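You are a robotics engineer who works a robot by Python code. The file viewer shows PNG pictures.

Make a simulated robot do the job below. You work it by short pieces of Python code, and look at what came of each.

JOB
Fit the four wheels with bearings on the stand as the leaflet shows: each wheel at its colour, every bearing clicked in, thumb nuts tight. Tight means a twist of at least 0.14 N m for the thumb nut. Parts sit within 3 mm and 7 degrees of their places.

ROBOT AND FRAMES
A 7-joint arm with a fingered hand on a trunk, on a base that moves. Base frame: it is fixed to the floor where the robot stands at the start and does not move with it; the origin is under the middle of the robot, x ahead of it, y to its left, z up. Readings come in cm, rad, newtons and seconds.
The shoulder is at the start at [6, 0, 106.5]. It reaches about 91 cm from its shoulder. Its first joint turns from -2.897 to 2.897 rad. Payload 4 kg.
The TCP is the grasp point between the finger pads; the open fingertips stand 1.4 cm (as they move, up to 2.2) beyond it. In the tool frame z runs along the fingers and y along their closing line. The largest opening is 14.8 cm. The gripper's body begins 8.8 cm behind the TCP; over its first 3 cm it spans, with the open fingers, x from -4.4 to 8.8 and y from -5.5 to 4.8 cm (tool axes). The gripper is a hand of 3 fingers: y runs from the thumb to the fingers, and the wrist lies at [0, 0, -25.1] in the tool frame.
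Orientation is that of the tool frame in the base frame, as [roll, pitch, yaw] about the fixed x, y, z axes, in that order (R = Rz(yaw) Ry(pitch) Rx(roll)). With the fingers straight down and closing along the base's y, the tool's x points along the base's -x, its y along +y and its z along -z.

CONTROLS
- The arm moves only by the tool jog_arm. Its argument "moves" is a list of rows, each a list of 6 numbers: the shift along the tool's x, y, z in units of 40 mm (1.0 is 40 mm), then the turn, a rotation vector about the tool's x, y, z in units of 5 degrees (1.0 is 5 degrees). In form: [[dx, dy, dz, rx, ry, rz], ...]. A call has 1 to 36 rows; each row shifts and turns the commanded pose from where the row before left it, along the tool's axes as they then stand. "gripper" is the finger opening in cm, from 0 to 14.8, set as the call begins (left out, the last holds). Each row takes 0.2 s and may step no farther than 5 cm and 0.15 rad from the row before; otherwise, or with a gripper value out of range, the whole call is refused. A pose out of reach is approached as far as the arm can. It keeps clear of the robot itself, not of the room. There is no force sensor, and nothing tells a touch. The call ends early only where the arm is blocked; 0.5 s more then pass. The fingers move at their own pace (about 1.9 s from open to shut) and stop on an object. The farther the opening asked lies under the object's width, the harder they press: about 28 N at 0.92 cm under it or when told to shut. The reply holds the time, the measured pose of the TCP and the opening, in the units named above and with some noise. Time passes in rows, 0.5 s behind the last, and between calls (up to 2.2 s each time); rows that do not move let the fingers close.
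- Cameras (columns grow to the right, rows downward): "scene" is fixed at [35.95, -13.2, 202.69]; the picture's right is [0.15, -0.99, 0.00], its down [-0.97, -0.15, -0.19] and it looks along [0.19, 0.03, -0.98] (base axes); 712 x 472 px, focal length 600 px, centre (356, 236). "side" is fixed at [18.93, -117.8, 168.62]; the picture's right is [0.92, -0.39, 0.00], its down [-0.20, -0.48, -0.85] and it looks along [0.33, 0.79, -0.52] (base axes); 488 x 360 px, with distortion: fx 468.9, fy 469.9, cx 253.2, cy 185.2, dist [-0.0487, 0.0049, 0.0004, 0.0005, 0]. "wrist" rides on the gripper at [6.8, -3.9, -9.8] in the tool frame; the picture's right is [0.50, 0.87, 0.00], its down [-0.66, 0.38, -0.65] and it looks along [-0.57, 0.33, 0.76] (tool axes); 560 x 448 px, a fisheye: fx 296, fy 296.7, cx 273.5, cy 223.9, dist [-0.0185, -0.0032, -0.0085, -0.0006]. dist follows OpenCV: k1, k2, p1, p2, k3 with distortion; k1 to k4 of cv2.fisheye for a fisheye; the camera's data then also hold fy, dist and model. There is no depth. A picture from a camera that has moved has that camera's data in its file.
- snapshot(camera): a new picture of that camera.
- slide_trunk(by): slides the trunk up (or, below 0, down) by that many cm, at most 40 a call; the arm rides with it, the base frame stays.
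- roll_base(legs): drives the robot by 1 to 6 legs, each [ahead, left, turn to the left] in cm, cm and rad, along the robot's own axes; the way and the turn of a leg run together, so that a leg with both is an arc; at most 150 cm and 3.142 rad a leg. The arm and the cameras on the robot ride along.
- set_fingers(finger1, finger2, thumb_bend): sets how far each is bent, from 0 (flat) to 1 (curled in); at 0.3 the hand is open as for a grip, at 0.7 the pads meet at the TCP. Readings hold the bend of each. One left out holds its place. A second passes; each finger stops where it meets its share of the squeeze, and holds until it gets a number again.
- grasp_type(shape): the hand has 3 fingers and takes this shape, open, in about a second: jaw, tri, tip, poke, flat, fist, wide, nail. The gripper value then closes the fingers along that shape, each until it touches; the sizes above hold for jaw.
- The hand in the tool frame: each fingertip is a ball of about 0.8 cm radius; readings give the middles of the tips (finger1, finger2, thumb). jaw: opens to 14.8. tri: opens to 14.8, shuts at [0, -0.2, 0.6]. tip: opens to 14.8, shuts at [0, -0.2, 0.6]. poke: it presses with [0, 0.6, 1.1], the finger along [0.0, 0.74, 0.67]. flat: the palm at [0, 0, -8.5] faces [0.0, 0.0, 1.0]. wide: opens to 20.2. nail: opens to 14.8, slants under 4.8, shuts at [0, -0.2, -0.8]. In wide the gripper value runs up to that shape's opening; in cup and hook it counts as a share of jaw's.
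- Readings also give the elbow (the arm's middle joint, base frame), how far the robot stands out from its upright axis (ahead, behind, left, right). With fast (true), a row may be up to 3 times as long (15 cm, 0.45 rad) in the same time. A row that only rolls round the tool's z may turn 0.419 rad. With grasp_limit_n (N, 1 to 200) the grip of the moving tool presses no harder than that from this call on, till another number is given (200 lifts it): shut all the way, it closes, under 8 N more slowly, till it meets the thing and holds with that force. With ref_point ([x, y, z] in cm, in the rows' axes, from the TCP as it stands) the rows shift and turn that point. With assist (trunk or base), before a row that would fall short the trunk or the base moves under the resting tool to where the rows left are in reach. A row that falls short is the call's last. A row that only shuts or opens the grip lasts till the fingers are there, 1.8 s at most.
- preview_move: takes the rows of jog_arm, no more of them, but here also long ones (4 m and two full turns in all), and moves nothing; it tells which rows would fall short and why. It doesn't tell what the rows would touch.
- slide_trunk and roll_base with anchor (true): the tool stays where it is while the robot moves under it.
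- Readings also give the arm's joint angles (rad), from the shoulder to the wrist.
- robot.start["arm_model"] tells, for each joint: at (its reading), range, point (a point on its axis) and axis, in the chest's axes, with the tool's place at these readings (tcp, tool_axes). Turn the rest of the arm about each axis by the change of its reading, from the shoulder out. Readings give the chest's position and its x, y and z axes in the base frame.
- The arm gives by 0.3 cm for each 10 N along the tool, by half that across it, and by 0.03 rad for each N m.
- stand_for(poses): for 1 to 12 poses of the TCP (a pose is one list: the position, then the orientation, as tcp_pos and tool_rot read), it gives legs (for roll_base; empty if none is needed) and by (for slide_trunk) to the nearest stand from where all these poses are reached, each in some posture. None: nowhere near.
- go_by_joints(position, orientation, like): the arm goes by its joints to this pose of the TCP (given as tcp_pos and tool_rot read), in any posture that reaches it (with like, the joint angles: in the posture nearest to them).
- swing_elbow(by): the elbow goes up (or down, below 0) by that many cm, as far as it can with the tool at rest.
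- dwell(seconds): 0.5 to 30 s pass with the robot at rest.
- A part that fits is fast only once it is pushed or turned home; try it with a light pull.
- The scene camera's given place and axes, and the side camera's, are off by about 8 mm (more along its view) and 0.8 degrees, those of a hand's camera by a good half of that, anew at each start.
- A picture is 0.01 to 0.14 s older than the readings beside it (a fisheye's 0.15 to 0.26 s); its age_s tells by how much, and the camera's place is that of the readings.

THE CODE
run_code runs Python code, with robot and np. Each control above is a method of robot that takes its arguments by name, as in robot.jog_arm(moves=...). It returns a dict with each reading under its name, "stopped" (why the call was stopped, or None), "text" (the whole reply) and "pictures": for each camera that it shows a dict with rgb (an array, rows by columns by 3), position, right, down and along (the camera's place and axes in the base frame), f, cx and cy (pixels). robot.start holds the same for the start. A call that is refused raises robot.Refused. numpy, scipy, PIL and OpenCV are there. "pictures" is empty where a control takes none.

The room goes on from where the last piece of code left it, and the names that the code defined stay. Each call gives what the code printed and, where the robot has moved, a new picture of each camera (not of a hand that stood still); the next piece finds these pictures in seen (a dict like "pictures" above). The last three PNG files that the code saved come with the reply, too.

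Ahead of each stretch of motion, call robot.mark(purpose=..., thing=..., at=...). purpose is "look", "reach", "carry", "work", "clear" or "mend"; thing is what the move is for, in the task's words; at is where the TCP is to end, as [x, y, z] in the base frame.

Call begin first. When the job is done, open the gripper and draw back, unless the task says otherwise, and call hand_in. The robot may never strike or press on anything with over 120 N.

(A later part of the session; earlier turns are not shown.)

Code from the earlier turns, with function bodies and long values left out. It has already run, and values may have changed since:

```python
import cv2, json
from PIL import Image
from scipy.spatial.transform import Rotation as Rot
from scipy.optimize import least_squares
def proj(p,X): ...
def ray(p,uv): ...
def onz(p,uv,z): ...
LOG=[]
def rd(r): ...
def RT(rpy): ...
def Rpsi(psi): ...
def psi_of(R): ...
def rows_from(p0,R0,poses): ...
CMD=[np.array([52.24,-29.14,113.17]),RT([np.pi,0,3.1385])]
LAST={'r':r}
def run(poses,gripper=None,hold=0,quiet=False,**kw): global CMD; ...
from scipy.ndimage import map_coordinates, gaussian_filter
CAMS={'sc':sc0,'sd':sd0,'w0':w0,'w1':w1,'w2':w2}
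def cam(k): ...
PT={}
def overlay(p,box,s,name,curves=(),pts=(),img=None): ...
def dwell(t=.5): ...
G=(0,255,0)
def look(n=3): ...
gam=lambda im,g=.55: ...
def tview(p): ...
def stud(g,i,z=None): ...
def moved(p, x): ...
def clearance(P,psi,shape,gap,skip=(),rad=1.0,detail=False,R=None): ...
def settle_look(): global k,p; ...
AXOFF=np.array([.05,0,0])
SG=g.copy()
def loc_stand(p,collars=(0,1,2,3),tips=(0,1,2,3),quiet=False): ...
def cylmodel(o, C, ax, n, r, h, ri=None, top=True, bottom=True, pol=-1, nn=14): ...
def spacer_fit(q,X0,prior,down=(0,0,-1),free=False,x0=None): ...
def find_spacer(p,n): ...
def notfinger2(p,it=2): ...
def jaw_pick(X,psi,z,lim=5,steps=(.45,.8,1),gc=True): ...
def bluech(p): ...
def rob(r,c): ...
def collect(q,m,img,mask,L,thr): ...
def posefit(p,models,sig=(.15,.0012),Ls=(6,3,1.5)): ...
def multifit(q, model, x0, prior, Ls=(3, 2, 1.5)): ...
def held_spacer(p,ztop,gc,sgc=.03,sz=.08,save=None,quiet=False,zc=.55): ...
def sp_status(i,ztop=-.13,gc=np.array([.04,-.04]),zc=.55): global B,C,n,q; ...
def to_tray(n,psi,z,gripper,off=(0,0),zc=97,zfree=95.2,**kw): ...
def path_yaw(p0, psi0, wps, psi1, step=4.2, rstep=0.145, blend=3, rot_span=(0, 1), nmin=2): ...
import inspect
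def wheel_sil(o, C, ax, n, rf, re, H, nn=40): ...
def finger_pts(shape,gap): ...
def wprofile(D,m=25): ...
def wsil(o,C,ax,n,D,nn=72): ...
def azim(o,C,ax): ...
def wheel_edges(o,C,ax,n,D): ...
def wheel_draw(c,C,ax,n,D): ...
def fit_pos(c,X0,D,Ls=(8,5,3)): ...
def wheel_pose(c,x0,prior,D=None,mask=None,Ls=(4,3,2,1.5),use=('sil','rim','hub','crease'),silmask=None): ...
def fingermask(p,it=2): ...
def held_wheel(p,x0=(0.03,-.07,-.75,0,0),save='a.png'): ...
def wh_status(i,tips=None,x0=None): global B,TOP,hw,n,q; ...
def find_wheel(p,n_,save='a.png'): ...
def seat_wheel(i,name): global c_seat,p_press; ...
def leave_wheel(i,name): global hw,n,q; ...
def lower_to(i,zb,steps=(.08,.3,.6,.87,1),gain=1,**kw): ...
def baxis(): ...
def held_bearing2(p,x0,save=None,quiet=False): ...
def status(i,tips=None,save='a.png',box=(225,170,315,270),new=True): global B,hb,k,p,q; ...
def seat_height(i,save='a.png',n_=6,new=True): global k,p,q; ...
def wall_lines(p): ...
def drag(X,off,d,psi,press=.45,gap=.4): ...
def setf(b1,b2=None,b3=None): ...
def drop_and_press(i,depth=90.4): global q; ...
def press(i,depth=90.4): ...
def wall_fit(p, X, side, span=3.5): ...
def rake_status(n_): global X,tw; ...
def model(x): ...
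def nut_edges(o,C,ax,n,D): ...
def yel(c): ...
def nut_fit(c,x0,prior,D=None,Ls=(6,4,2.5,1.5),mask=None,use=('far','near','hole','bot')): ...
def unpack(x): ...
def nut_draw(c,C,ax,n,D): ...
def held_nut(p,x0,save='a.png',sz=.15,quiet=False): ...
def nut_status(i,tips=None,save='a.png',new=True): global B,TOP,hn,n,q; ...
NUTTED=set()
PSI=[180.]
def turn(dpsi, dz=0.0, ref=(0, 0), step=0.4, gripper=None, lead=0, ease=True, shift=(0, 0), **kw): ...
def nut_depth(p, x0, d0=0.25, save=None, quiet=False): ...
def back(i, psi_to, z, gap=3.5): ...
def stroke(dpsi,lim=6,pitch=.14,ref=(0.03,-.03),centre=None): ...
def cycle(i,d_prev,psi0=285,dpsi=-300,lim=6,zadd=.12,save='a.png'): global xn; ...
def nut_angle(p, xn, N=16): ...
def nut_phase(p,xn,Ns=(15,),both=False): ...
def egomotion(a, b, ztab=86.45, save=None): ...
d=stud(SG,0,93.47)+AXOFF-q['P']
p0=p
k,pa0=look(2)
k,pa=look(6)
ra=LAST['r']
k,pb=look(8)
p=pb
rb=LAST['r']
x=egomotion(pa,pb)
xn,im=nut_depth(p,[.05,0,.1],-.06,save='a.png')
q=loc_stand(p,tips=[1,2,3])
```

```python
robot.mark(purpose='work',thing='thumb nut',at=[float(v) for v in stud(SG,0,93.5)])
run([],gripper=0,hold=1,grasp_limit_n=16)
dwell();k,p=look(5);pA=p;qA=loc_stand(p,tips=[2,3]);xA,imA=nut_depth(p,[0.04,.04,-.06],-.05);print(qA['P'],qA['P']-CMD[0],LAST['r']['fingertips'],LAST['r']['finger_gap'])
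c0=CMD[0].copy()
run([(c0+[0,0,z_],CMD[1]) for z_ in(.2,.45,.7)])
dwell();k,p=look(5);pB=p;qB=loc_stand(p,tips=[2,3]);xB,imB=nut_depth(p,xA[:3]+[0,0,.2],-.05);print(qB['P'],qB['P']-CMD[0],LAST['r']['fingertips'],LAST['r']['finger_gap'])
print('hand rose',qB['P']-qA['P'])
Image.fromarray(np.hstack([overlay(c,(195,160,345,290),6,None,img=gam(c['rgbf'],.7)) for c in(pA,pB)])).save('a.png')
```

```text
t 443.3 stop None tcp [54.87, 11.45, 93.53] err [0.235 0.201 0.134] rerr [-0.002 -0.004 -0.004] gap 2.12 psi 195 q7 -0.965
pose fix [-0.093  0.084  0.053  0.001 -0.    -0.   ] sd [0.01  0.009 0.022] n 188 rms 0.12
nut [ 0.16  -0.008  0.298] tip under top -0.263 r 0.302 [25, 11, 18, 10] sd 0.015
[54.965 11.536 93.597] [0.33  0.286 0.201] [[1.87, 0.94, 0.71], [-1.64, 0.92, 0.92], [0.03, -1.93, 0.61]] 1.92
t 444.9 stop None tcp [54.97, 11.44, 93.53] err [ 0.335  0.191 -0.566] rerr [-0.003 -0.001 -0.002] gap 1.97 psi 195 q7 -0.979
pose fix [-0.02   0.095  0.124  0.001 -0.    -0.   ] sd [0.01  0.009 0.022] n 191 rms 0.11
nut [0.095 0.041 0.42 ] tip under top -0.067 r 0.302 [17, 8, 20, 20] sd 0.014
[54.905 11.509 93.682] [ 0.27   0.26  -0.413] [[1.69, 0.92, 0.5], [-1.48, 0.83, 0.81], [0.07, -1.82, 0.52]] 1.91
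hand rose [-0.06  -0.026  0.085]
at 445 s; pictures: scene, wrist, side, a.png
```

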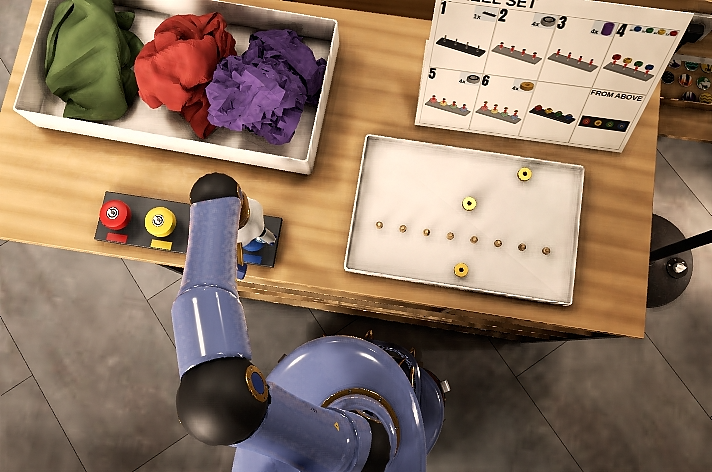

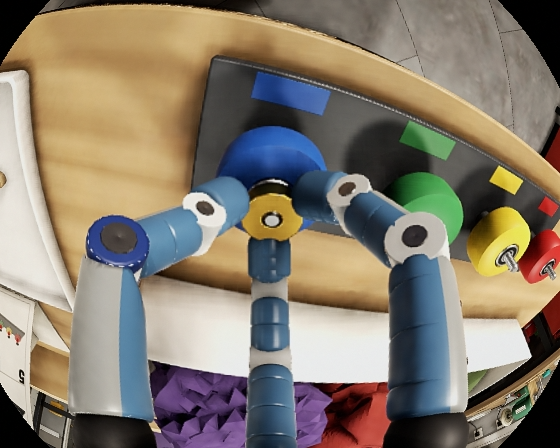

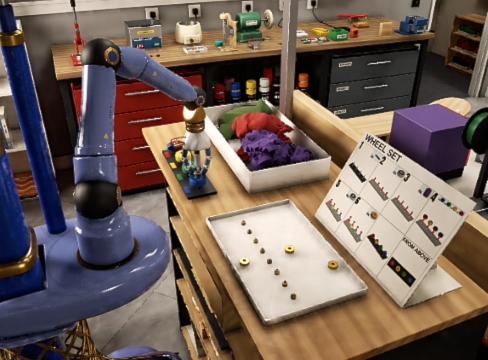

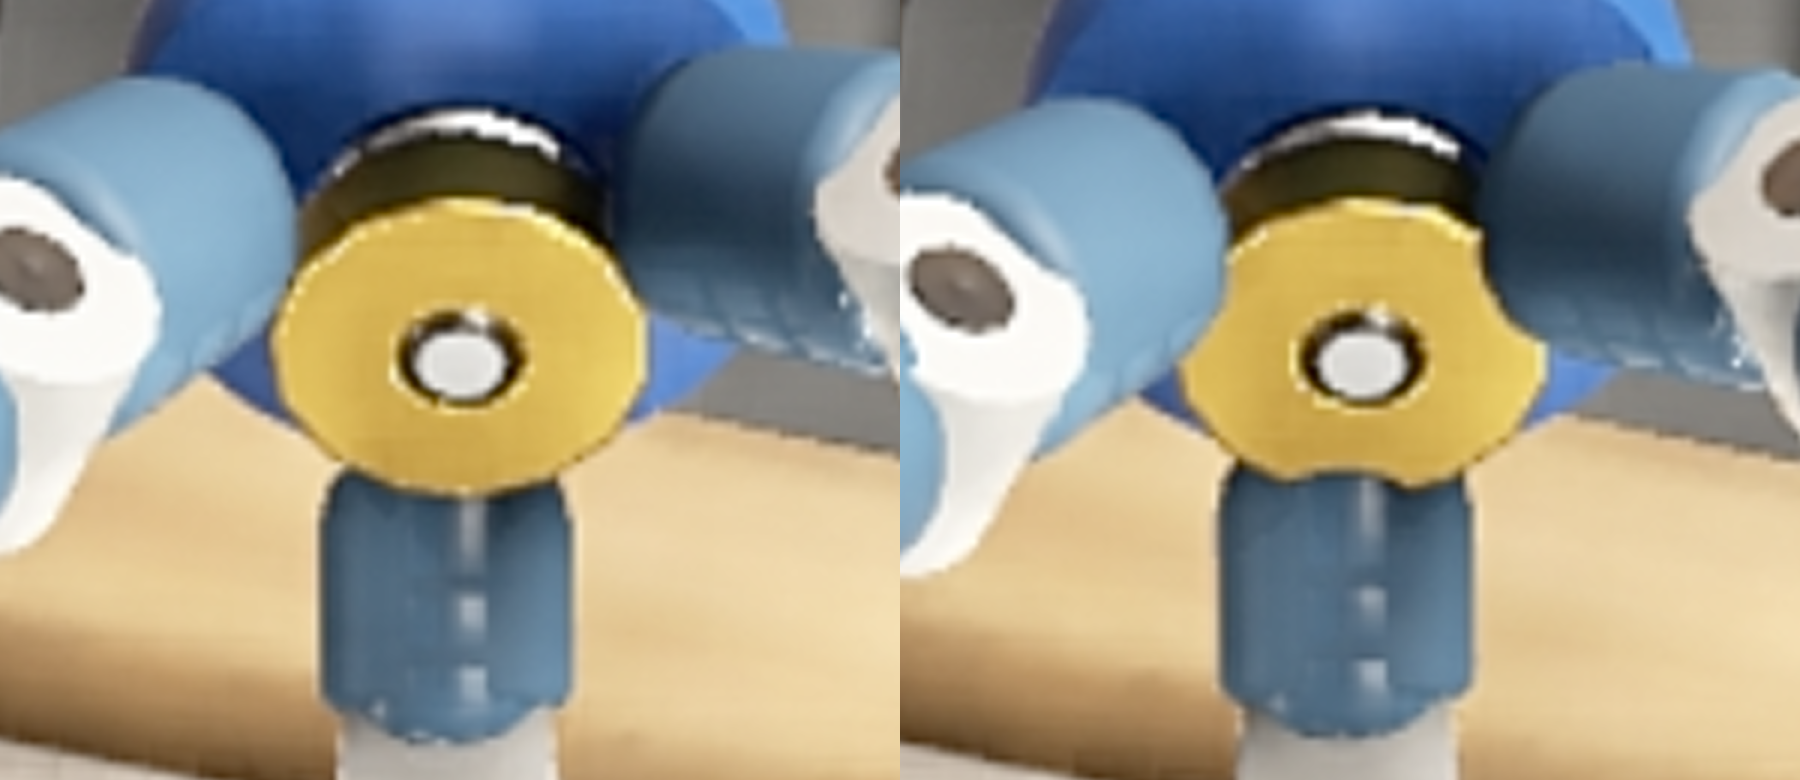

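```python
for d in LOG:
    if d['clock']>388 and 'cmd' in d:
        e=Rot.from_matrix(RT(d['tool_rot'])@d['cmd'][1].T).as_rotvec()*1000
        ft=np.array(d['fingertips']);an=np.degrees(np.arctan2(ft[:,1],ft[:,0]))-[30,150,-90]
        print(d['clock'],'psi %.0f'%psi_of(d['cmd'][1]),'rerr',e.round(1),'perr',(np.array(d['tcp_pos'])-d['cmd'][0]).round(2),'q1 %.3f q7 %.3f'%(d['joint angles'][0],d['joint angles'][6]),'gap',d['finger_gap'],'swing',an.round(0),'z',ft[:,2])
```

```text
388.3 psi 180 rerr [-2.2  1.3 -3. ] perr [-0.12 -0.14 -0.02] q1 -1.326 q7 -0.717 gap 2.19 swing [-1. -2.  2.] z [0.51 0.6  0.51]
389.0 psi 180 rerr [-4.   2.3 -3. ] perr [-0.01 -0.06 -0.06] q1 -1.318 q7 -0.724 gap 2.2 swing [-1.  3.  2.] z [0.51 0.53 0.51]
389.5 psi 180 rerr [-2.2  1.3 -3. ] perr [-0.02 -0.05 -0.04] q1 -1.318 q7 -0.723 gap 2.22 swing [2. 3. 2.] z [0.44 0.53 0.51]
390.4 psi 180 rerr [-4.   2.3 -3. ] perr [ 0.11 -0.11  0.05] q1 -1.311 q7 -0.731 gap 2.22 swing [2. 3. 2.] z [0.53 0.53 0.51]
390.9 psi 180 rerr [-2.2  1.3 -3. ] perr [ 0.1  -0.11  0.06] q1 -1.311 q7 -0.730 gap 2.22 swing [2. 3. 2.] z [0.53 0.53 0.51]
391.6 psi 180 rerr [-3.  4. -3.] perr [ 0.04 -0.1   0.04] q1 -1.306 q7 -0.737 gap 2.22 swing [ 2. -1.  2.] z [0.53 0.6  0.51]
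392.1 psi 180 rerr [-3.  4. -3.] perr [ 0.07 -0.07  0.01] q1 -1.302 q7 -0.738 gap 2.21 swing [-4. -1.  2.] z [0.39 0.6  0.51]
392.8 psi 180 rerr [-1.2  3.  -3. ] perr [ 0.09 -0.11  0.14] q1 -1.297 q7 -0.742 gap 2.24 swing [ 2. -1.  2.] z [0.5  0.6  0.51]
393.3 psi 180 rerr [-1.2  3.  -3. ] perr [ 0.09 -0.11  0.14] q1 -1.297 q7 -0.742 gap 2.24 swing [ 2. -1.  2.] z [0.5  0.6  0.51]
395.7 psi 342 rerr [-1.4 -7.4  3. ] perr [0.24 0.03 0.23] q1 -1.672 q7 2.225 gap 2.24 swing [3. 3. 2.] z [0.53 0.55 0.51]
396.2 psi 342 rerr [-1.4 -7.4  3. ] perr [0.24 0.03 0.24] q1 -1.670 q7 2.225 gap 2.23 swing [1. 2. 3.] z [0.42 0.57 0.59]
400.7 psi 285 rerr [-1.1 -0.3 -2.4] perr [0.21 0.07 0.03] q1 -0.993 q7 -2.382 gap 3.49 swing [-1.  1.  1.] z [0.62 0.59 0.65]
401.2 psi 285 rerr [ 2.7 -1.4 -2.4] perr [0.24 0.08 0.  ] q1 -0.993 q7 -2.381 gap 3.49 swing [-1.  1.  1.] z [0.62 0.59 0.65]
402.0 psi 285 rerr [ 2.7 -1.4 -4.4] perr [ 0.24  0.11 -0.04] q1 -0.993 q7 -2.381 gap 1.97 swing [ 1. -1.  2.] z [0.69 0.73 0.69]
405.5 psi 345 rerr [ 3.9 -4.  -8.6] perr [ 0.1   0.05 -0.01] q1 -1.665 q7 2.180 gap 2.33 swing [-0.  5.  2.] z [0.46 0.45 0.59]
409.9 psi 285 rerr [ 0.3 -2.8  0.6] perr [ 0.04 -0.02 -0.06] q1 -0.990 q7 -2.377 gap 3.5 swing [ 2.  1. -1.] z [0.64 0.61 0.54]
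410.4 psi 285 rerr [ 0.3 -2.8 -4.4] perr [ 0.04 -0.01 -0.06] q1 -0.991 q7 -2.374 gap 3.5 swing [ 2.  1. -1.] z [0.64 0.61 0.54]
411.3 psi 285 rerr [ 0.3 -2.8 -6.4] perr [ 0.21 -0.   -0.03] q1 -0.988 q7 -2.375 gap 2.19 swing [-0. -1. -1.] z [0.62 0.63 0.62]
414.8 psi 345 rerr [ 1.1  0.3 -4.6] perr [ 0.23  0.03 -0.16] q1 -1.656 q7 2.180 gap 2.36 swing [3. 2. 1.] z [0.47 0.63 0.5 ]
419.3 psi 285 rerr [-4.5 -1.5 -1.4] perr [ 0.16  0.15 -0.24] q1 -0.986 q7 -2.375 gap 3.47 swing [0. 4. 0.] z [0.55 0.64 0.58]
419.8 psi 285 rerr [-5.2 -0.2 -5.4] perr [ 0.18  0.13 -0.25] q1 -0.988 q7 -2.374 gap 3.47 swing [0. 4. 0.] z [0.55 0.64 0.58]
421.0 psi 285 rerr [-5.2 -0.2 -5.4] perr [ 0.24  0.12 -0.23] q1 -0.984 q7 -2.375 gap 2.22 swing [ 2. -3. -1.] z [0.44 0.58 0.58]
424.5 psi 345 rerr [ 2.5 -2.6 -7.6] perr [ 0.18  0.15 -0.12] q1 -1.658 q7 2.180 gap 2.07 swing [-5.  4.  0.] z [0.51 0.59 0.63]
428.9 psi 285 rerr [-1.4 -1.3 -1.4] perr [ 0.24  0.05 -0.27] q1 -0.983 q7 -2.382 gap 3.38 swing [-2. -1.  1.] z [0.59 0.62 0.56]
429.4 psi 285 rerr [ 1.1  0.3 -4.4] perr [ 0.25  0.04 -0.27] q1 -0.983 q7 -2.379 gap 3.38 swing [-2. -1.  1.] z [0.59 0.62 0.56]
430.3 psi 285 rerr [ 0.8 -0.8 -7.4] perr [ 0.1   0.03 -0.13] q1 -0.981 q7 -2.382 gap 1.93 swing [-0.  0. -0.] z [0.72 0.75 0.58]
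430.8 psi 285 rerr [ 0.8 -0.8 -7.4] perr [ 0.19  0.01 -0.15] q1 -0.981 q7 -2.382 gap 2.03 swing [ 0.  1. -0.] z [0.64 0.57 0.58]
431.6 psi 270 rerr [ 0.6 -1.  -2.6] perr [ 0.22  0.04 -0.19] q1 -1.051 q7 -2.157 gap 2.11 swing [-6. -9. -0.] z [0.63 0.61 0.58]
432.1 psi 270 rerr [-0.3 -0.5  0.4] perr [ 0.22  0.04 -0.16] q1 -1.049 q7 -2.161 gap 2.01 swing [-2. -6. -0.] z [0.63 0.58 0.58]
432.8 psi 270 rerr [ 0.3  0.5 -0.6] perr [ 0.3   0.02 -0.19] q1 -1.049 q7 -2.161 gap 2.11 swing [ 1.  9. -1.] z [0.61 0.49 0.49]
434.1 psi 240 rerr [ 0.5 -2.   4. ] perr [ 0.42 -0.06 -0.08] q1 -1.115 q7 -1.679 gap 2.04 swing [-14.  -9.  -1.] z [0.61 0.49 0.49]
434.6 psi 240 rerr [-0.  -1.2  4. ] perr [ 0.33 -0.01 -0.06] q1 -1.115 q7 -1.679 gap 2.01 swing [-11.  -7.  -1.] z [0.58 0.47 0.49]
436.1 psi 240 rerr [ 2.4 -0.9  1. ] perr [ 0.17  0.09 -0.05] q1 -1.119 q7 -1.670 gap 3.69 swing [-1. -1.  0.] z [0.57 0.56 0.55]
436.6 psi 240 rerr [ 2.4 -0.9  1. ] perr [ 0.17  0.09 -0.05] q1 -1.119 q7 -1.670 gap 3.77 swing [-1. -1.  0.] z [0.64 0.56 0.55]
437.4 psi 240 rerr [2.2 1.3 1. ] perr [0.05 0.1  0.  ] q1 -1.115 q7 -1.674 gap 1.89 swing [-0. -0.  1.] z [0.64 0.72 0.7 ]
437.9 psi 240 rerr [1.1 5.3 1. ] perr [0.02 0.11 0.17] q1 -1.117 q7 -1.672 gap 1.78 swing [-1.  1.  1.] z [0.72 0.56 0.7 ]
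439.5 psi 195 rerr [-1.7  3.6 -3.8] perr [-0.34  0.12 -0.04] q1 -1.258 q7 -0.965 gap 1.64 swing [-63. -29.  -0.] z [0.27 0.38 0.36]
440.0 psi 195 rerr [-1.7  3.6 -1.8] perr [-0.33  0.11 -0.04] q1 -1.258 q7 -0.967 gap 1.64 swing [-63. -29.  -0.] z [0.27 0.38 0.36]
441.5 psi 195 rerr [-2.8 -0.3 -3.8] perr [ 0.12  0.1  -0.09] q1 -1.253 q7 -0.969 gap 3.8 swing [ 0. -2.  2.] z [0.58 0.62 0.58]
442.0 psi 195 rerr [-2.8 -0.3 -3.8] perr [ 0.11  0.1  -0.09] q1 -1.253 q7 -0.969 gap 3.72 swing [-1.  1.  2.] z [0.54 0.55 0.58]
443.3 psi 195 rerr [-1.6 -3.7 -3.8] perr [0.23 0.2  0.13] q1 -1.257 q7 -0.965 gap 2.12 swing [-3.  1.  1.] z [0.71 0.76 0.61]
443.8 psi 195 rerr [ 0.2 -9.4 -2.8] perr [0.41 0.15 0.18] q1 -1.258 q7 -0.963 gap 1.92 swing [-3.  1.  1.] z [0.71 0.92 0.61]
444.9 psi 195 rerr [-3.  -1.3 -1.8] perr [ 0.33  0.19 -0.57] q1 -1.276 q7 -0.979 gap 1.97 swing [-2.  1.  2.] z [0.64 0.81 0.52]
445.4 psi 195 rerr [-3.  -1.3 -1.8] perr [ 0.32  0.18 -0.57] q1 -1.276 q7 -0.979 gap 1.91 swing [-1.  1.  2.] z [0.5  0.81 0.52]
at 445 s; pictures: none, as the robot has not moved
```

```python
dwell(1.5);k,p=look(5);pC=p;print('creep in 1.5 s:');egomotion(pB,pC)
run([(CMD[0]+[0,0,.25],CMD[1])]);dwell();k,p=look(5);pD=p;egomotion(pC,pD)
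qD=loc_stand(p,tips=[2,3]);print(qD['P'],qD['P']-CMD[0],LAST['r']['fingertips'],LAST['r']['finger_gap'])
Image.fromarray(np.hstack([overlay(c,(195,160,345,290),4,None,img=gam(c['rgbf'],.7)) for c in(pB,pC,pD)])).save('a.png')
```

```text
creep in 1.5 s:
moved [-0.006  0.028 -0.015] turned mrad [-0.183  0.166 -0.412] sd [0.086 0.077 0.064] n 238 123 res 0.08 px
t 447.6 stop None tcp [54.91, 11.45, 93.73] err [ 0.275  0.201 -0.616] rerr [-0.004 -0.001 -0.004] gap 1.91 psi 195 q7 -0.974
moved [-0.027  0.009  0.088] turned mrad [-0.972 -0.612  0.301] sd [0.114 0.117 0.081] n 209 105 res 0.12 px
pose fix [-0.016  0.111  0.046  0.001 -0.    -0.001] sd [0.01  0.009 0.022] n 193 rms 0.11
[54.873 11.513 93.746] [ 0.237  0.263 -0.6  ] [[1.69, 0.92, 0.5], [-1.48, 0.83, 0.81], [0.07, -1.82, 0.52]] 1.91
at 448 s; pictures: scene, wrist, side, a.png
```

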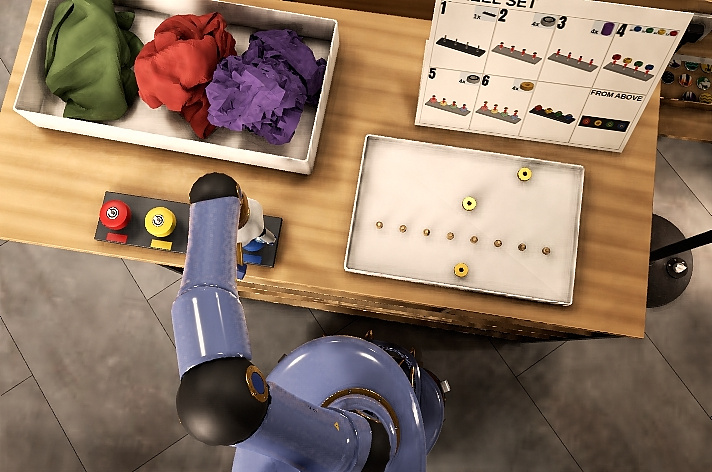

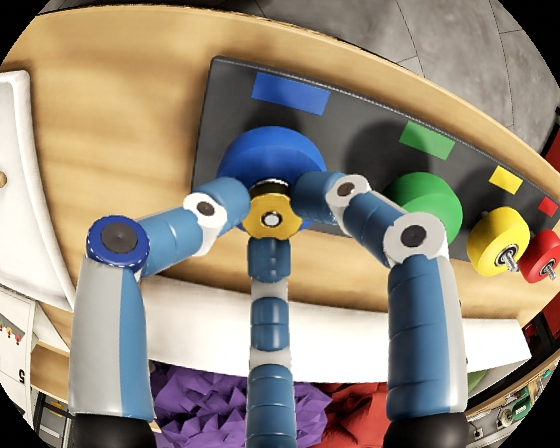

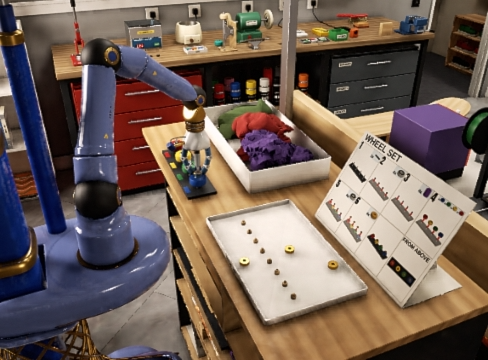

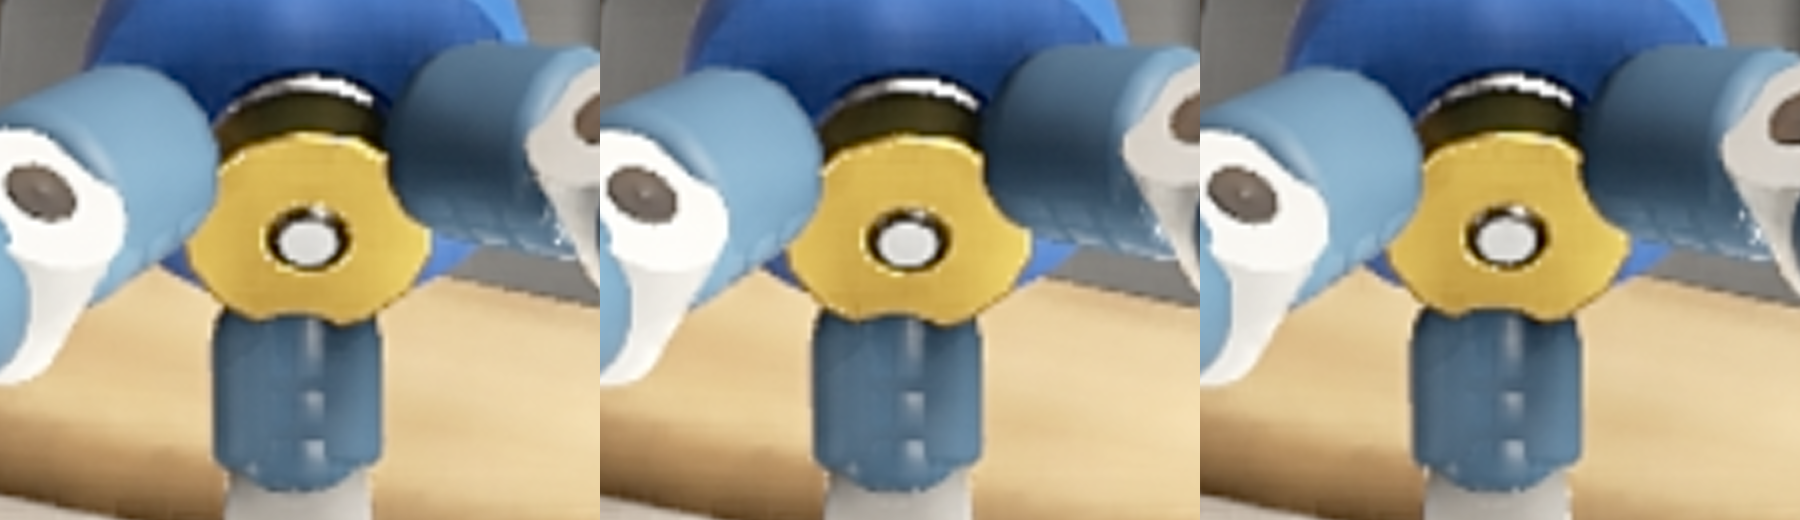

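```python
c0=CMD[0].copy()
run([(c0-[0,0,.45],CMD[1]),(np.r_[c0[:2]+[-.02,.03],93.6],CMD[1])],gripper=3.8,hold=1,grasp_limit_n=24)
dwell();k,p=look(6);pO=p;qO=loc_stand(p,tips=[2,3]);xn,im=nut_depth(p,[0.04,.04,.1],-.05);print(qO['P'],qO['P']-CMD[0],nut_phase(p,xn,(14,),both=True),LAST['r']['bend'])
def thumb(b):
    r=robot.set_fingers(thumb_bend=b);d=rd(r);d['cmd']=(CMD[0].copy(),CMD[1].copy());LOG.append(d);LAST['r']=r;print(r['clock'],r['finger_gap'],r['bend'],r['fingertips'],r['tcp_pos']);return r
thumb(.74)
dwell();k,p=look(6);pT=p;x=egomotion(pO,pT);print('yield in tool axes',pO['R'].T@x[:3],LAST['r']['fingertips'])
Image.fromarray(np.hstack([overlay(c,(195,160,345,290),6,None,img=gam(c['rgbf'],.7)) for c in(pO,pT)])).save('a.png')
```

```text
t 449.1 stop None tcp [54.91, 11.46, 93.45] err [ 0.295  0.181 -0.15 ] rerr [-0.003 -0.001 -0.004] gap 3.52 psi 195 q7 -0.979
pose fix [ 0.014  0.036  0.035  0.    -0.    -0.   ] sd [0.01  0.009 0.022] n 189 rms 0.11
nut [ 0.151 -0.033  0.088] tip under top -0.044 r 0.302 [28, 20, 20, 20] sd 0.013
[54.864 11.532 93.5  ] [ 0.249  0.253 -0.1  ] [(14, 0.0101, 18.1)] [0.6, 0.6, 0.6]
450.7 1.89 [0.6, 0.6, 0.7] [[2.29, 1.32, 0.6], [-2.4, 1.25, 0.54], [-0.03, -1.21, 0.83]] [54.81, 10.97, 93.66]
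moved [-0.179 -0.515  0.077] turned mrad [-5.665  3.409 -3.392] sd [0.187 0.154 0.163] n 180 88 res 0.29 px
yield in tool axes [ 0.038 -0.544 -0.077] [[2.29, 1.32, 0.6], [-2.4, 1.25, 0.54], [-0.03, -1.21, 0.83]]
at 451 s; pictures: scene, wrist, side, a.png
```

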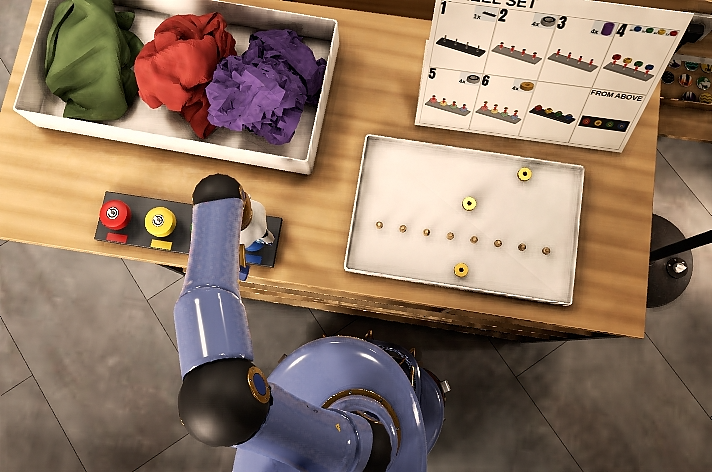

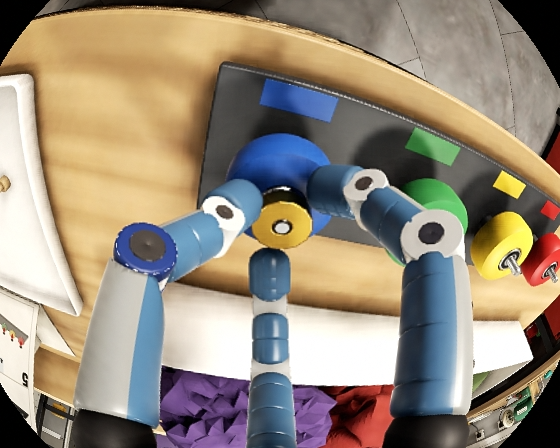

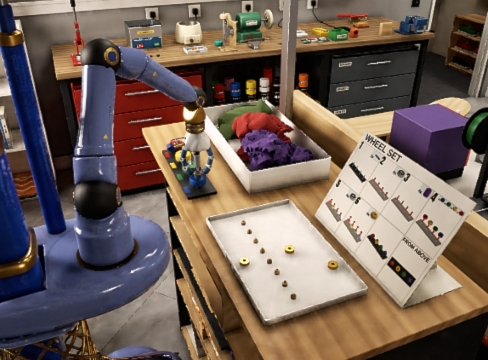

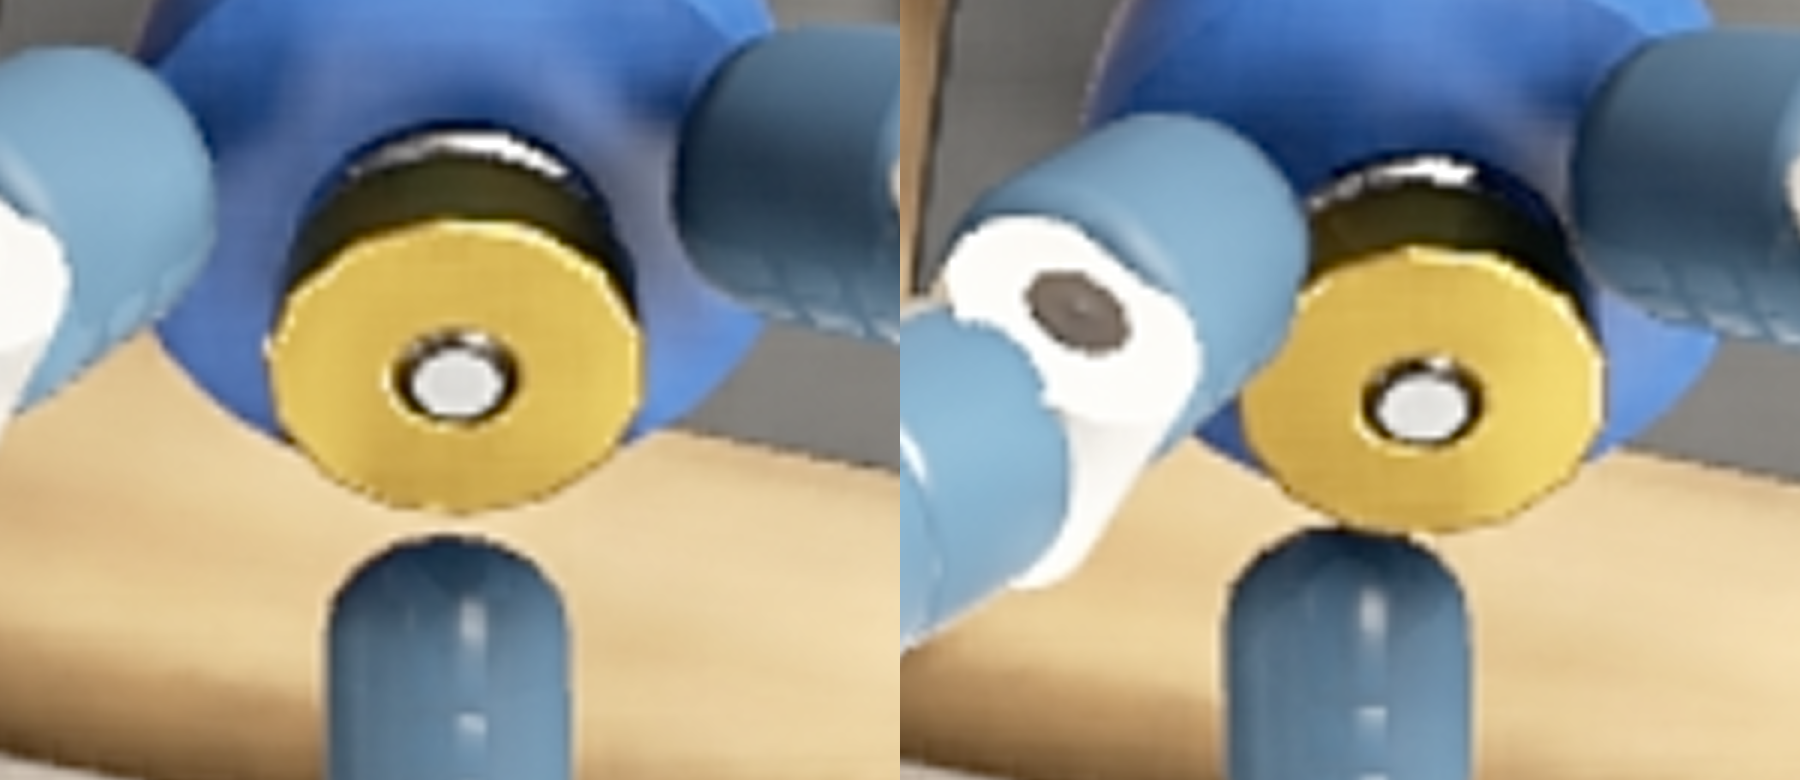

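```python
r=turn(-45,dz=0,ref=(.1,-.03),step=.13,ease=False)
dwell();k,p=look(6);pa=p;ra=LAST['r'];xa,im=nut_depth(p,[.1,.5,.2],-.05);print(ra['fingertips'],nut_phase(p,xa,(14,),both=True))
run([],gripper=3.8,hold=1);dwell();k,p=look(6);pb=p;rb=LAST['r']
x=egomotion(pb,pa);print('yield in tool axes',pb['R'].T@x[:3],'readings',pb['R'].T@(np.array(ra['tcp_pos'])-rb['tcp_pos']))
xn,im=nut_depth(p,[.1,0,.1],-.05);print(nut_phase(p,xn,(14,),both=True),'nut shift in hand',xa[:3]-xn[:3])
Image.fromarray(np.hstack([overlay(c,(195,160,345,290),6,None,img=gam(c['rgbf'],.7)) for c in(pa,pb)])).save('a.png')
```

```text
t 452.9 stop None tcp [54.65, 10.57, 93.47] err [ 0.063 -0.635 -0.13 ] rerr [-0.003 -0.001 -0.002] gap 1.91 psi 150 q7 -0.3
nut [0.259 0.504 0.252] tip under top -0.097 r 0.313 [6, 6, 1, 9] sd 0.024
[[2.48, 1.33, 0.66], [-2.4, 1.25, 0.54], [-0.05, -1.02, 0.69]] [(14, 0.0032, 17.6)]
t 454.0 stop None tcp [54.91, 10.85, 93.64] err [ 0.323 -0.355  0.04 ] rerr [-0.01  -0.001 -0.001] gap 2.09 psi 150 q7 -0.297
moved [-0.12  -0.768 -0.03 ] turned mrad [-6.065  3.066 -1.9  ] sd [0.174 0.23  0.203] n 167 67 res 0.43 px
yield in tool axes [-0.606 -0.486  0.033] readings [-0.501 -0.553  0.092]
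nut [0.212 0.042 0.083] tip under top -0.067 r 0.296 [27, 18, 20, 20] sd 0.013
[(14, 0.0069, 17.2)] nut shift in hand [0.047 0.462 0.169]
at 455 s; pictures: scene, wrist, side, a.png
```

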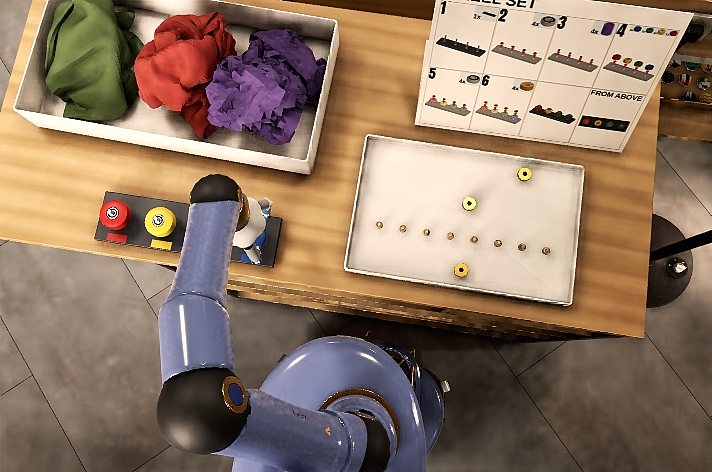

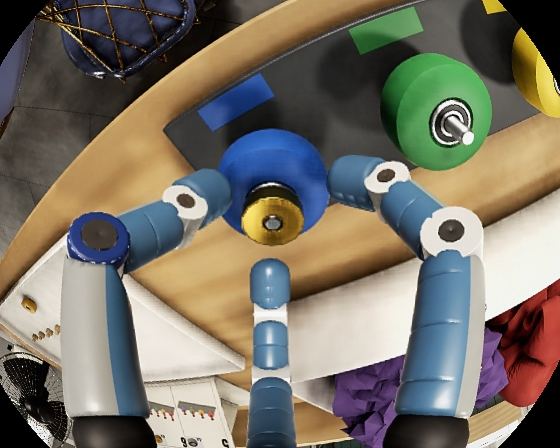

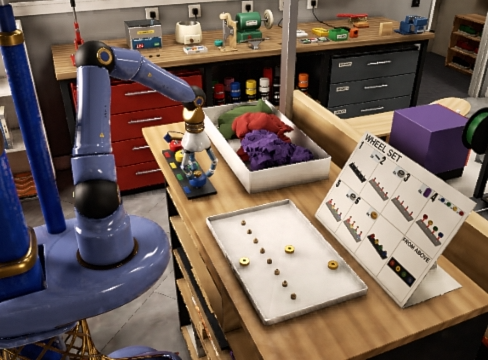

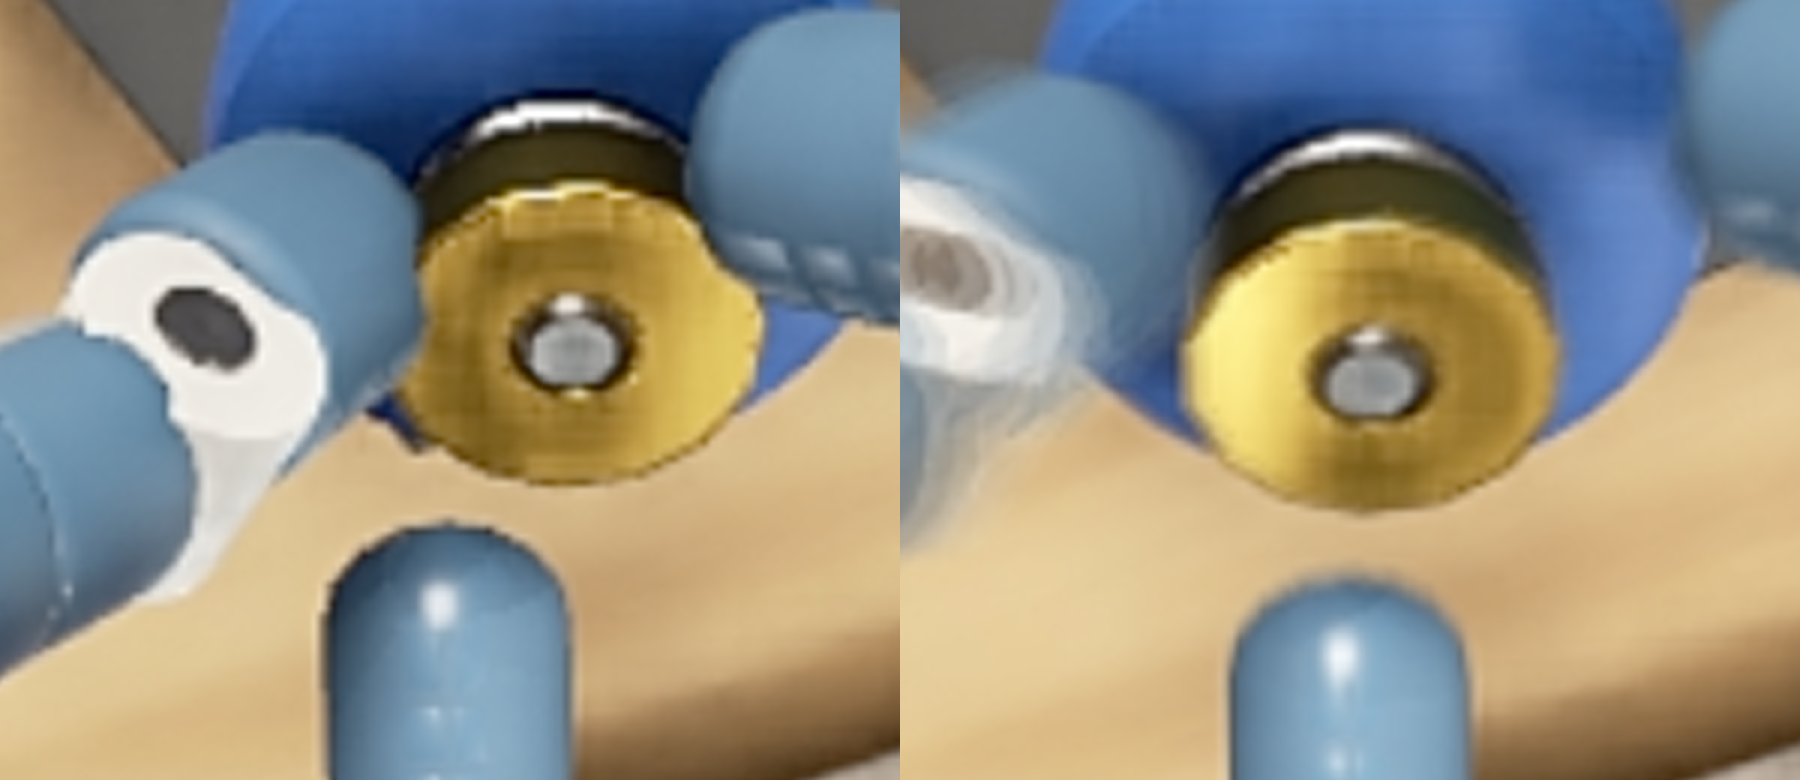

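```python
NUTTED.add(0)
for i in(1,2,3):
    A=stud(SG,i,93.7);ps=path_yaw(CMD[0],PSI[0],[CMD[0]+[0,0,3],A+[0,0,3],A],300,step=15,rstep=.3)
    for s_ in(310,320,330,340): ps.append((A,Rpsi(s_)))
    n0=len(ps)
    if n0<=36: print(i,'wind up',n0,robot.preview_move(moves=rows_from(*CMD,ps))['text'][:260])
    ps=path_yaw(CMD[0],PSI[0],[CMD[0]+[0,0,3],A+[0,0,3],A],30,step=15,rstep=.3)
    for s_ in(20,10,0,-10,-20,-30,-40,-50): ps.append((A,Rpsi(s_)))
    print(i,'wind down',len(ps),robot.preview_move(moves=rows_from(*CMD,ps))['text'][:260])
# wheel-based place of the stud in the hand, tried on stored views with a nut held
def stud_in_hand(p,i,hide=True,save=None):
    m=fingermask(p,2);a=p['rgbf'];S=stud(SG,i,0)
    t=tview(p)
    if hide:
        yy,xx=np.mgrid[:448,:560];m=m&(yy<205)
    W,wi=wheel_pose(p,np.r_[S[0]+.07,S[1],91.9,0,0],lambda x:np.r_[(x[2]-91.9)/.12,x[3:5]/.004],mask=m,use=('sil','crease'),Ls=(8,5,3,2,1.5))
    if save:
        u=proj(p,W[:3])[0].astype(int);overlay(p,(u[0]-70,u[1]-75,u[0]+70,u[1]+75),6,save,img=gam(a,.7),pts=[(e,(255,255,255)) for e in wi['E']])
    return W[:3]-p['P'],wi
for kk in CAMS:
    if kk[0]=='w' and int(kk[1:])>135:
        c=cam(kk)
        if abs(c['P'][1]-11.5)<1 and c['P'][2]>93.6 and abs(psi_of(c['R'])-180)<3 and c['st']['shape']=='jaw':
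            qq=loc_stand(c,tips=[1,2,3],quiet=True);v,wi=stud_in_hand(c,0);print(kk,c['P'].round(2),'wheel by tags',(qq['P']+v-stud(SG,0,0)-AXOFF).round(3),wi['n'])
```

```text
1 wind up 14 every row is in reach
fingertips at the last pose, as now bent (base frame): [[55.3, 17.5, 93.0], [51.9, 21.6, 93.0], [56.9, 22.3, 93.0]]
1 wind down 16 every row is in reach
fingertips at the last pose, as now bent (base frame): [[53.7, 17.6, 93.0], [52.8, 22.9, 93.0], [57.5, 21.0, 93.0]]
2 wind up 14 every row is in reach
fingertips at the last pose, as now bent (base frame): [[55.4, 26.4, 93.0], [51.9, 30.5, 93.0], [57.0, 31.2, 93.0]]
2 wind down 16 would fall short: row 16 (row 16: joint 7 at its end (1 is at the shoulder); short by 0.1 cm and 0.157 rad; another posture of the arm reaches the last pose; with assist the robot looks for a place from which the rows are in reach)
fingertips at the last pose,
3 wind up 14 every row is in reach
fingertips at the last pose, as now bent (base frame): [[55.4, 35.3, 93.0], [52.0, 39.5, 93.0], [57.0, 40.2, 93.0]]
3 wind down 16 would fall short: row 14, 15, 16 (row 14: joint 7 at its end (1 is at the shoulder); short by 0.1 cm and 0.157 rad; another posture of the arm reaches the last pose; with assist the robot looks for a place from which the rows are in reach)
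fingertips at the la
w142 [54.77 11.36 95.44] wheel by tags [ 0.043 -0.031 91.801] [34, 18]
w143 [54.85 11.55 94.88] wheel by tags [ 0.023 -0.033 91.871] [32, 16]
w144 [54.89 11.44 94.45] wheel by tags [ 0.055 -0.024 91.808] [33, 17]
w145 [54.91 11.42 93.95] wheel by tags [-0.028 -0.048 92.05 ] [25, 17]
w146 [54.92 11.39 93.72] wheel by tags [-0.003 -0.035 91.981] [25, 15]
at 455 s; pictures: scene, wrist, side
```

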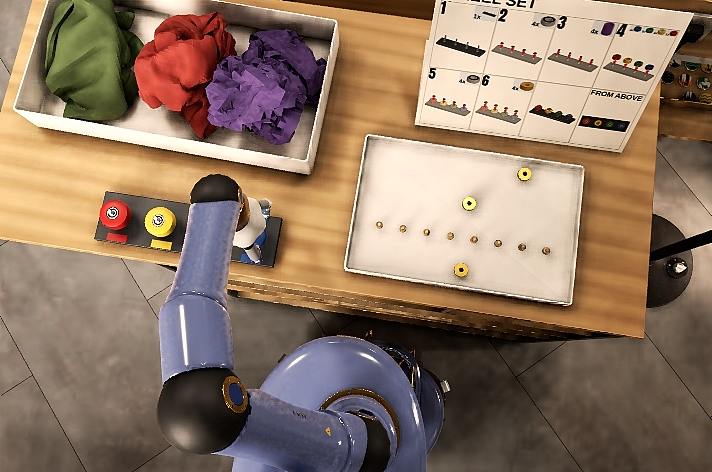

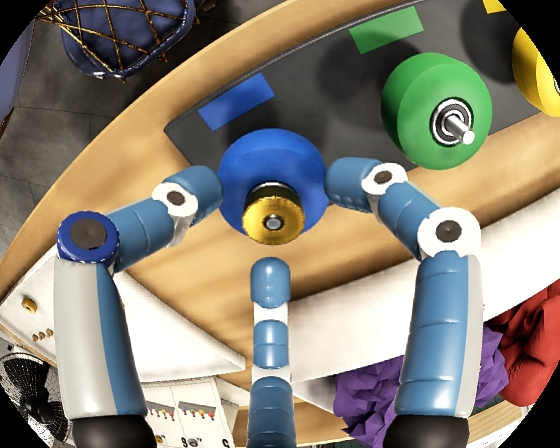

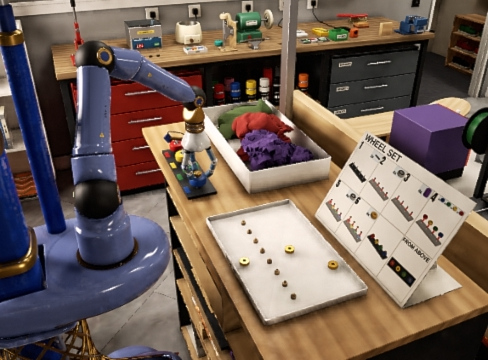

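```python
import inspect
for ps_ in (180,210,240,270):
    print(ps_,clearance(np.r_[PT['n3'][:2],88.16],ps_,'jaw',3.8,skip=('n3',),detail=True))
r=LAST['r'];print(r['tcp_pos'],r['finger_gap'],r['joint angles'],r['elbow'] if 'elbow' in r else r.keys())
```

```text
180 [(np.float64(3.59), 'peg3'), (np.float64(3.75), 'peg4'), (np.float64(4.28), 'peg5'), (np.float64(4.77), 'peg2')]
210 [(np.float64(2.24), 'peg3'), (np.float64(3.68), 'peg4'), (np.float64(4.9), 'peg2'), (np.float64(5.89), 'peg5')]
240 [(np.float64(2.15), 'peg4'), (np.float64(2.74), 'peg3'), (np.float64(5.57), 'peg5'), (np.float64(6.28), 'n4')]
270 [(np.float64(2.2), 'peg4'), (np.float64(4.1), 'peg5'), (np.float64(4.41), 'peg3'), (np.float64(6.13), 'wallB')]
[54.87, 11.3, 93.55] 5.03 [-1.401, 0.492, -0.929, 1.953, 0.483, 0.937, -0.293] [28.01, 3.62, 135.09]
at 455 s; pictures: none, as the robot has not moved
```

```python
CMD[0]=CMD[0]+np.array([.25,.25,-.1]);CORR=np.zeros(3)
robot.mark(purpose='reach',thing='thumb nut for the green wheel',at=[67.93,-29.15,88.2])
r=to_tray('n3',240,91.0,3.8,grasp_limit_n=20);PSI[0]=240.
settle_look()
X,inf=nut_fit(p,np.r_[PT['n3'],0,0],lambda x:[(x[2]-88.02)/.07,x[3]/.001,x[4]/.001],mask=fingermask(p))
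print(X,inf['n'],inf['sd'],'P',p['P'],CMD[0])
u=proj(p,X[:3])[0].astype(int)
overlay(p,(u[0]-45,u[1]-45,u[0]+45,u[1]+45),8,'a.png',img=gam(p['rgbf'],.7),pts=[(e,G) for e in inf['E']]);
```

```text
t 459.0 stop None tcp [67.78, -29.31, 90.76] err [-0.147 -0.156 -0.24 ] rerr [ 0.004 -0.001 -0.006] gap 3.97 psi 240 q7 -2.763
[ 68.042 -29.15   87.98   -0.     -0.   ] [25, 19, 28, 21] [0.012 0.018 0.031 0.001 0.001] P [ 67.775 -29.298  90.786] [ 67.927 -29.154  91.   ]
at 459 s; pictures: scene, wrist, side, a.png
```

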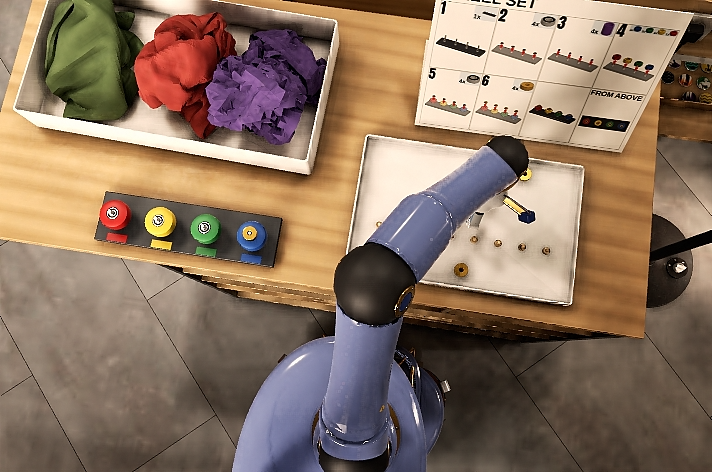

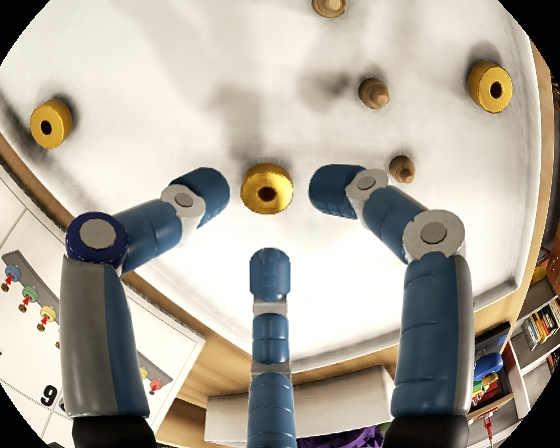

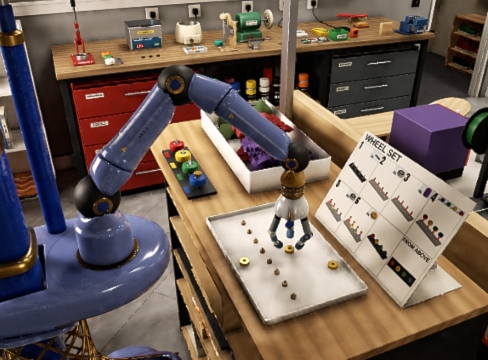

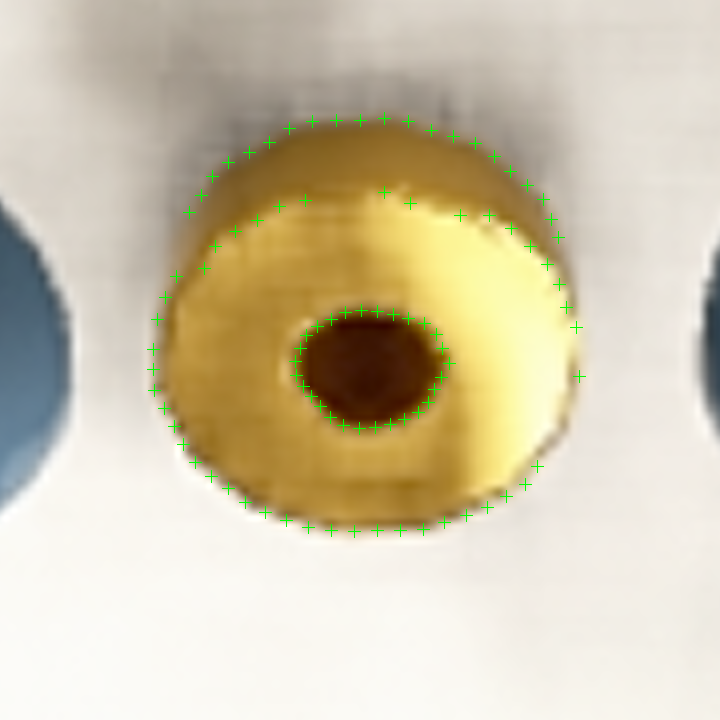

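```python
CMD[0]=p['P'].copy()
robot.mark(purpose='reach',thing='thumb nut for the green wheel',at=[float(X[0]),float(X[1]),float(X[2]+.14)])
r=jaw_pick(X,240,X[2]+.15,lim=10,steps=(.35,.75,.95,1),gc=False)
k,p=look();hn,n=held_nut(p,[0,-.05,.14,0,0]);print(p['P'],CMD[0])
def prev(poses):
    r=robot.preview_move(moves=rows_from(*CMD,poses));return r['text']
```

```text
t 460.5 stop None tcp [67.98, -29.09, 88.28] err [-0.062  0.06   0.15 ] rerr [ 0.002 -0.002 -0.006] gap 3.97 psi 240 q7 -2.77
t 461.8 stop None tcp [67.97, -29.08, 88.28] err [-0.072  0.07   0.15 ] rerr [ 0.002 -0.002 -0.006] gap 2.42 psi 240 q7 -2.77
gap 2.43 [[1.43, 0.92, 0.52], [-1.59, 0.92, 0.51], [0.01, -1.94, 0.49]]
nut top [-0.005 -0.198  0.346] tilt [0.033 0.029] sd [0.028 0.016 0.041 0.012 0.011] [16, 8, 26, 13]
[ 67.955 -29.073  88.337] [ 68.042 -29.15   88.13 ]
at 462 s; pictures: scene, wrist, side, a.png
```

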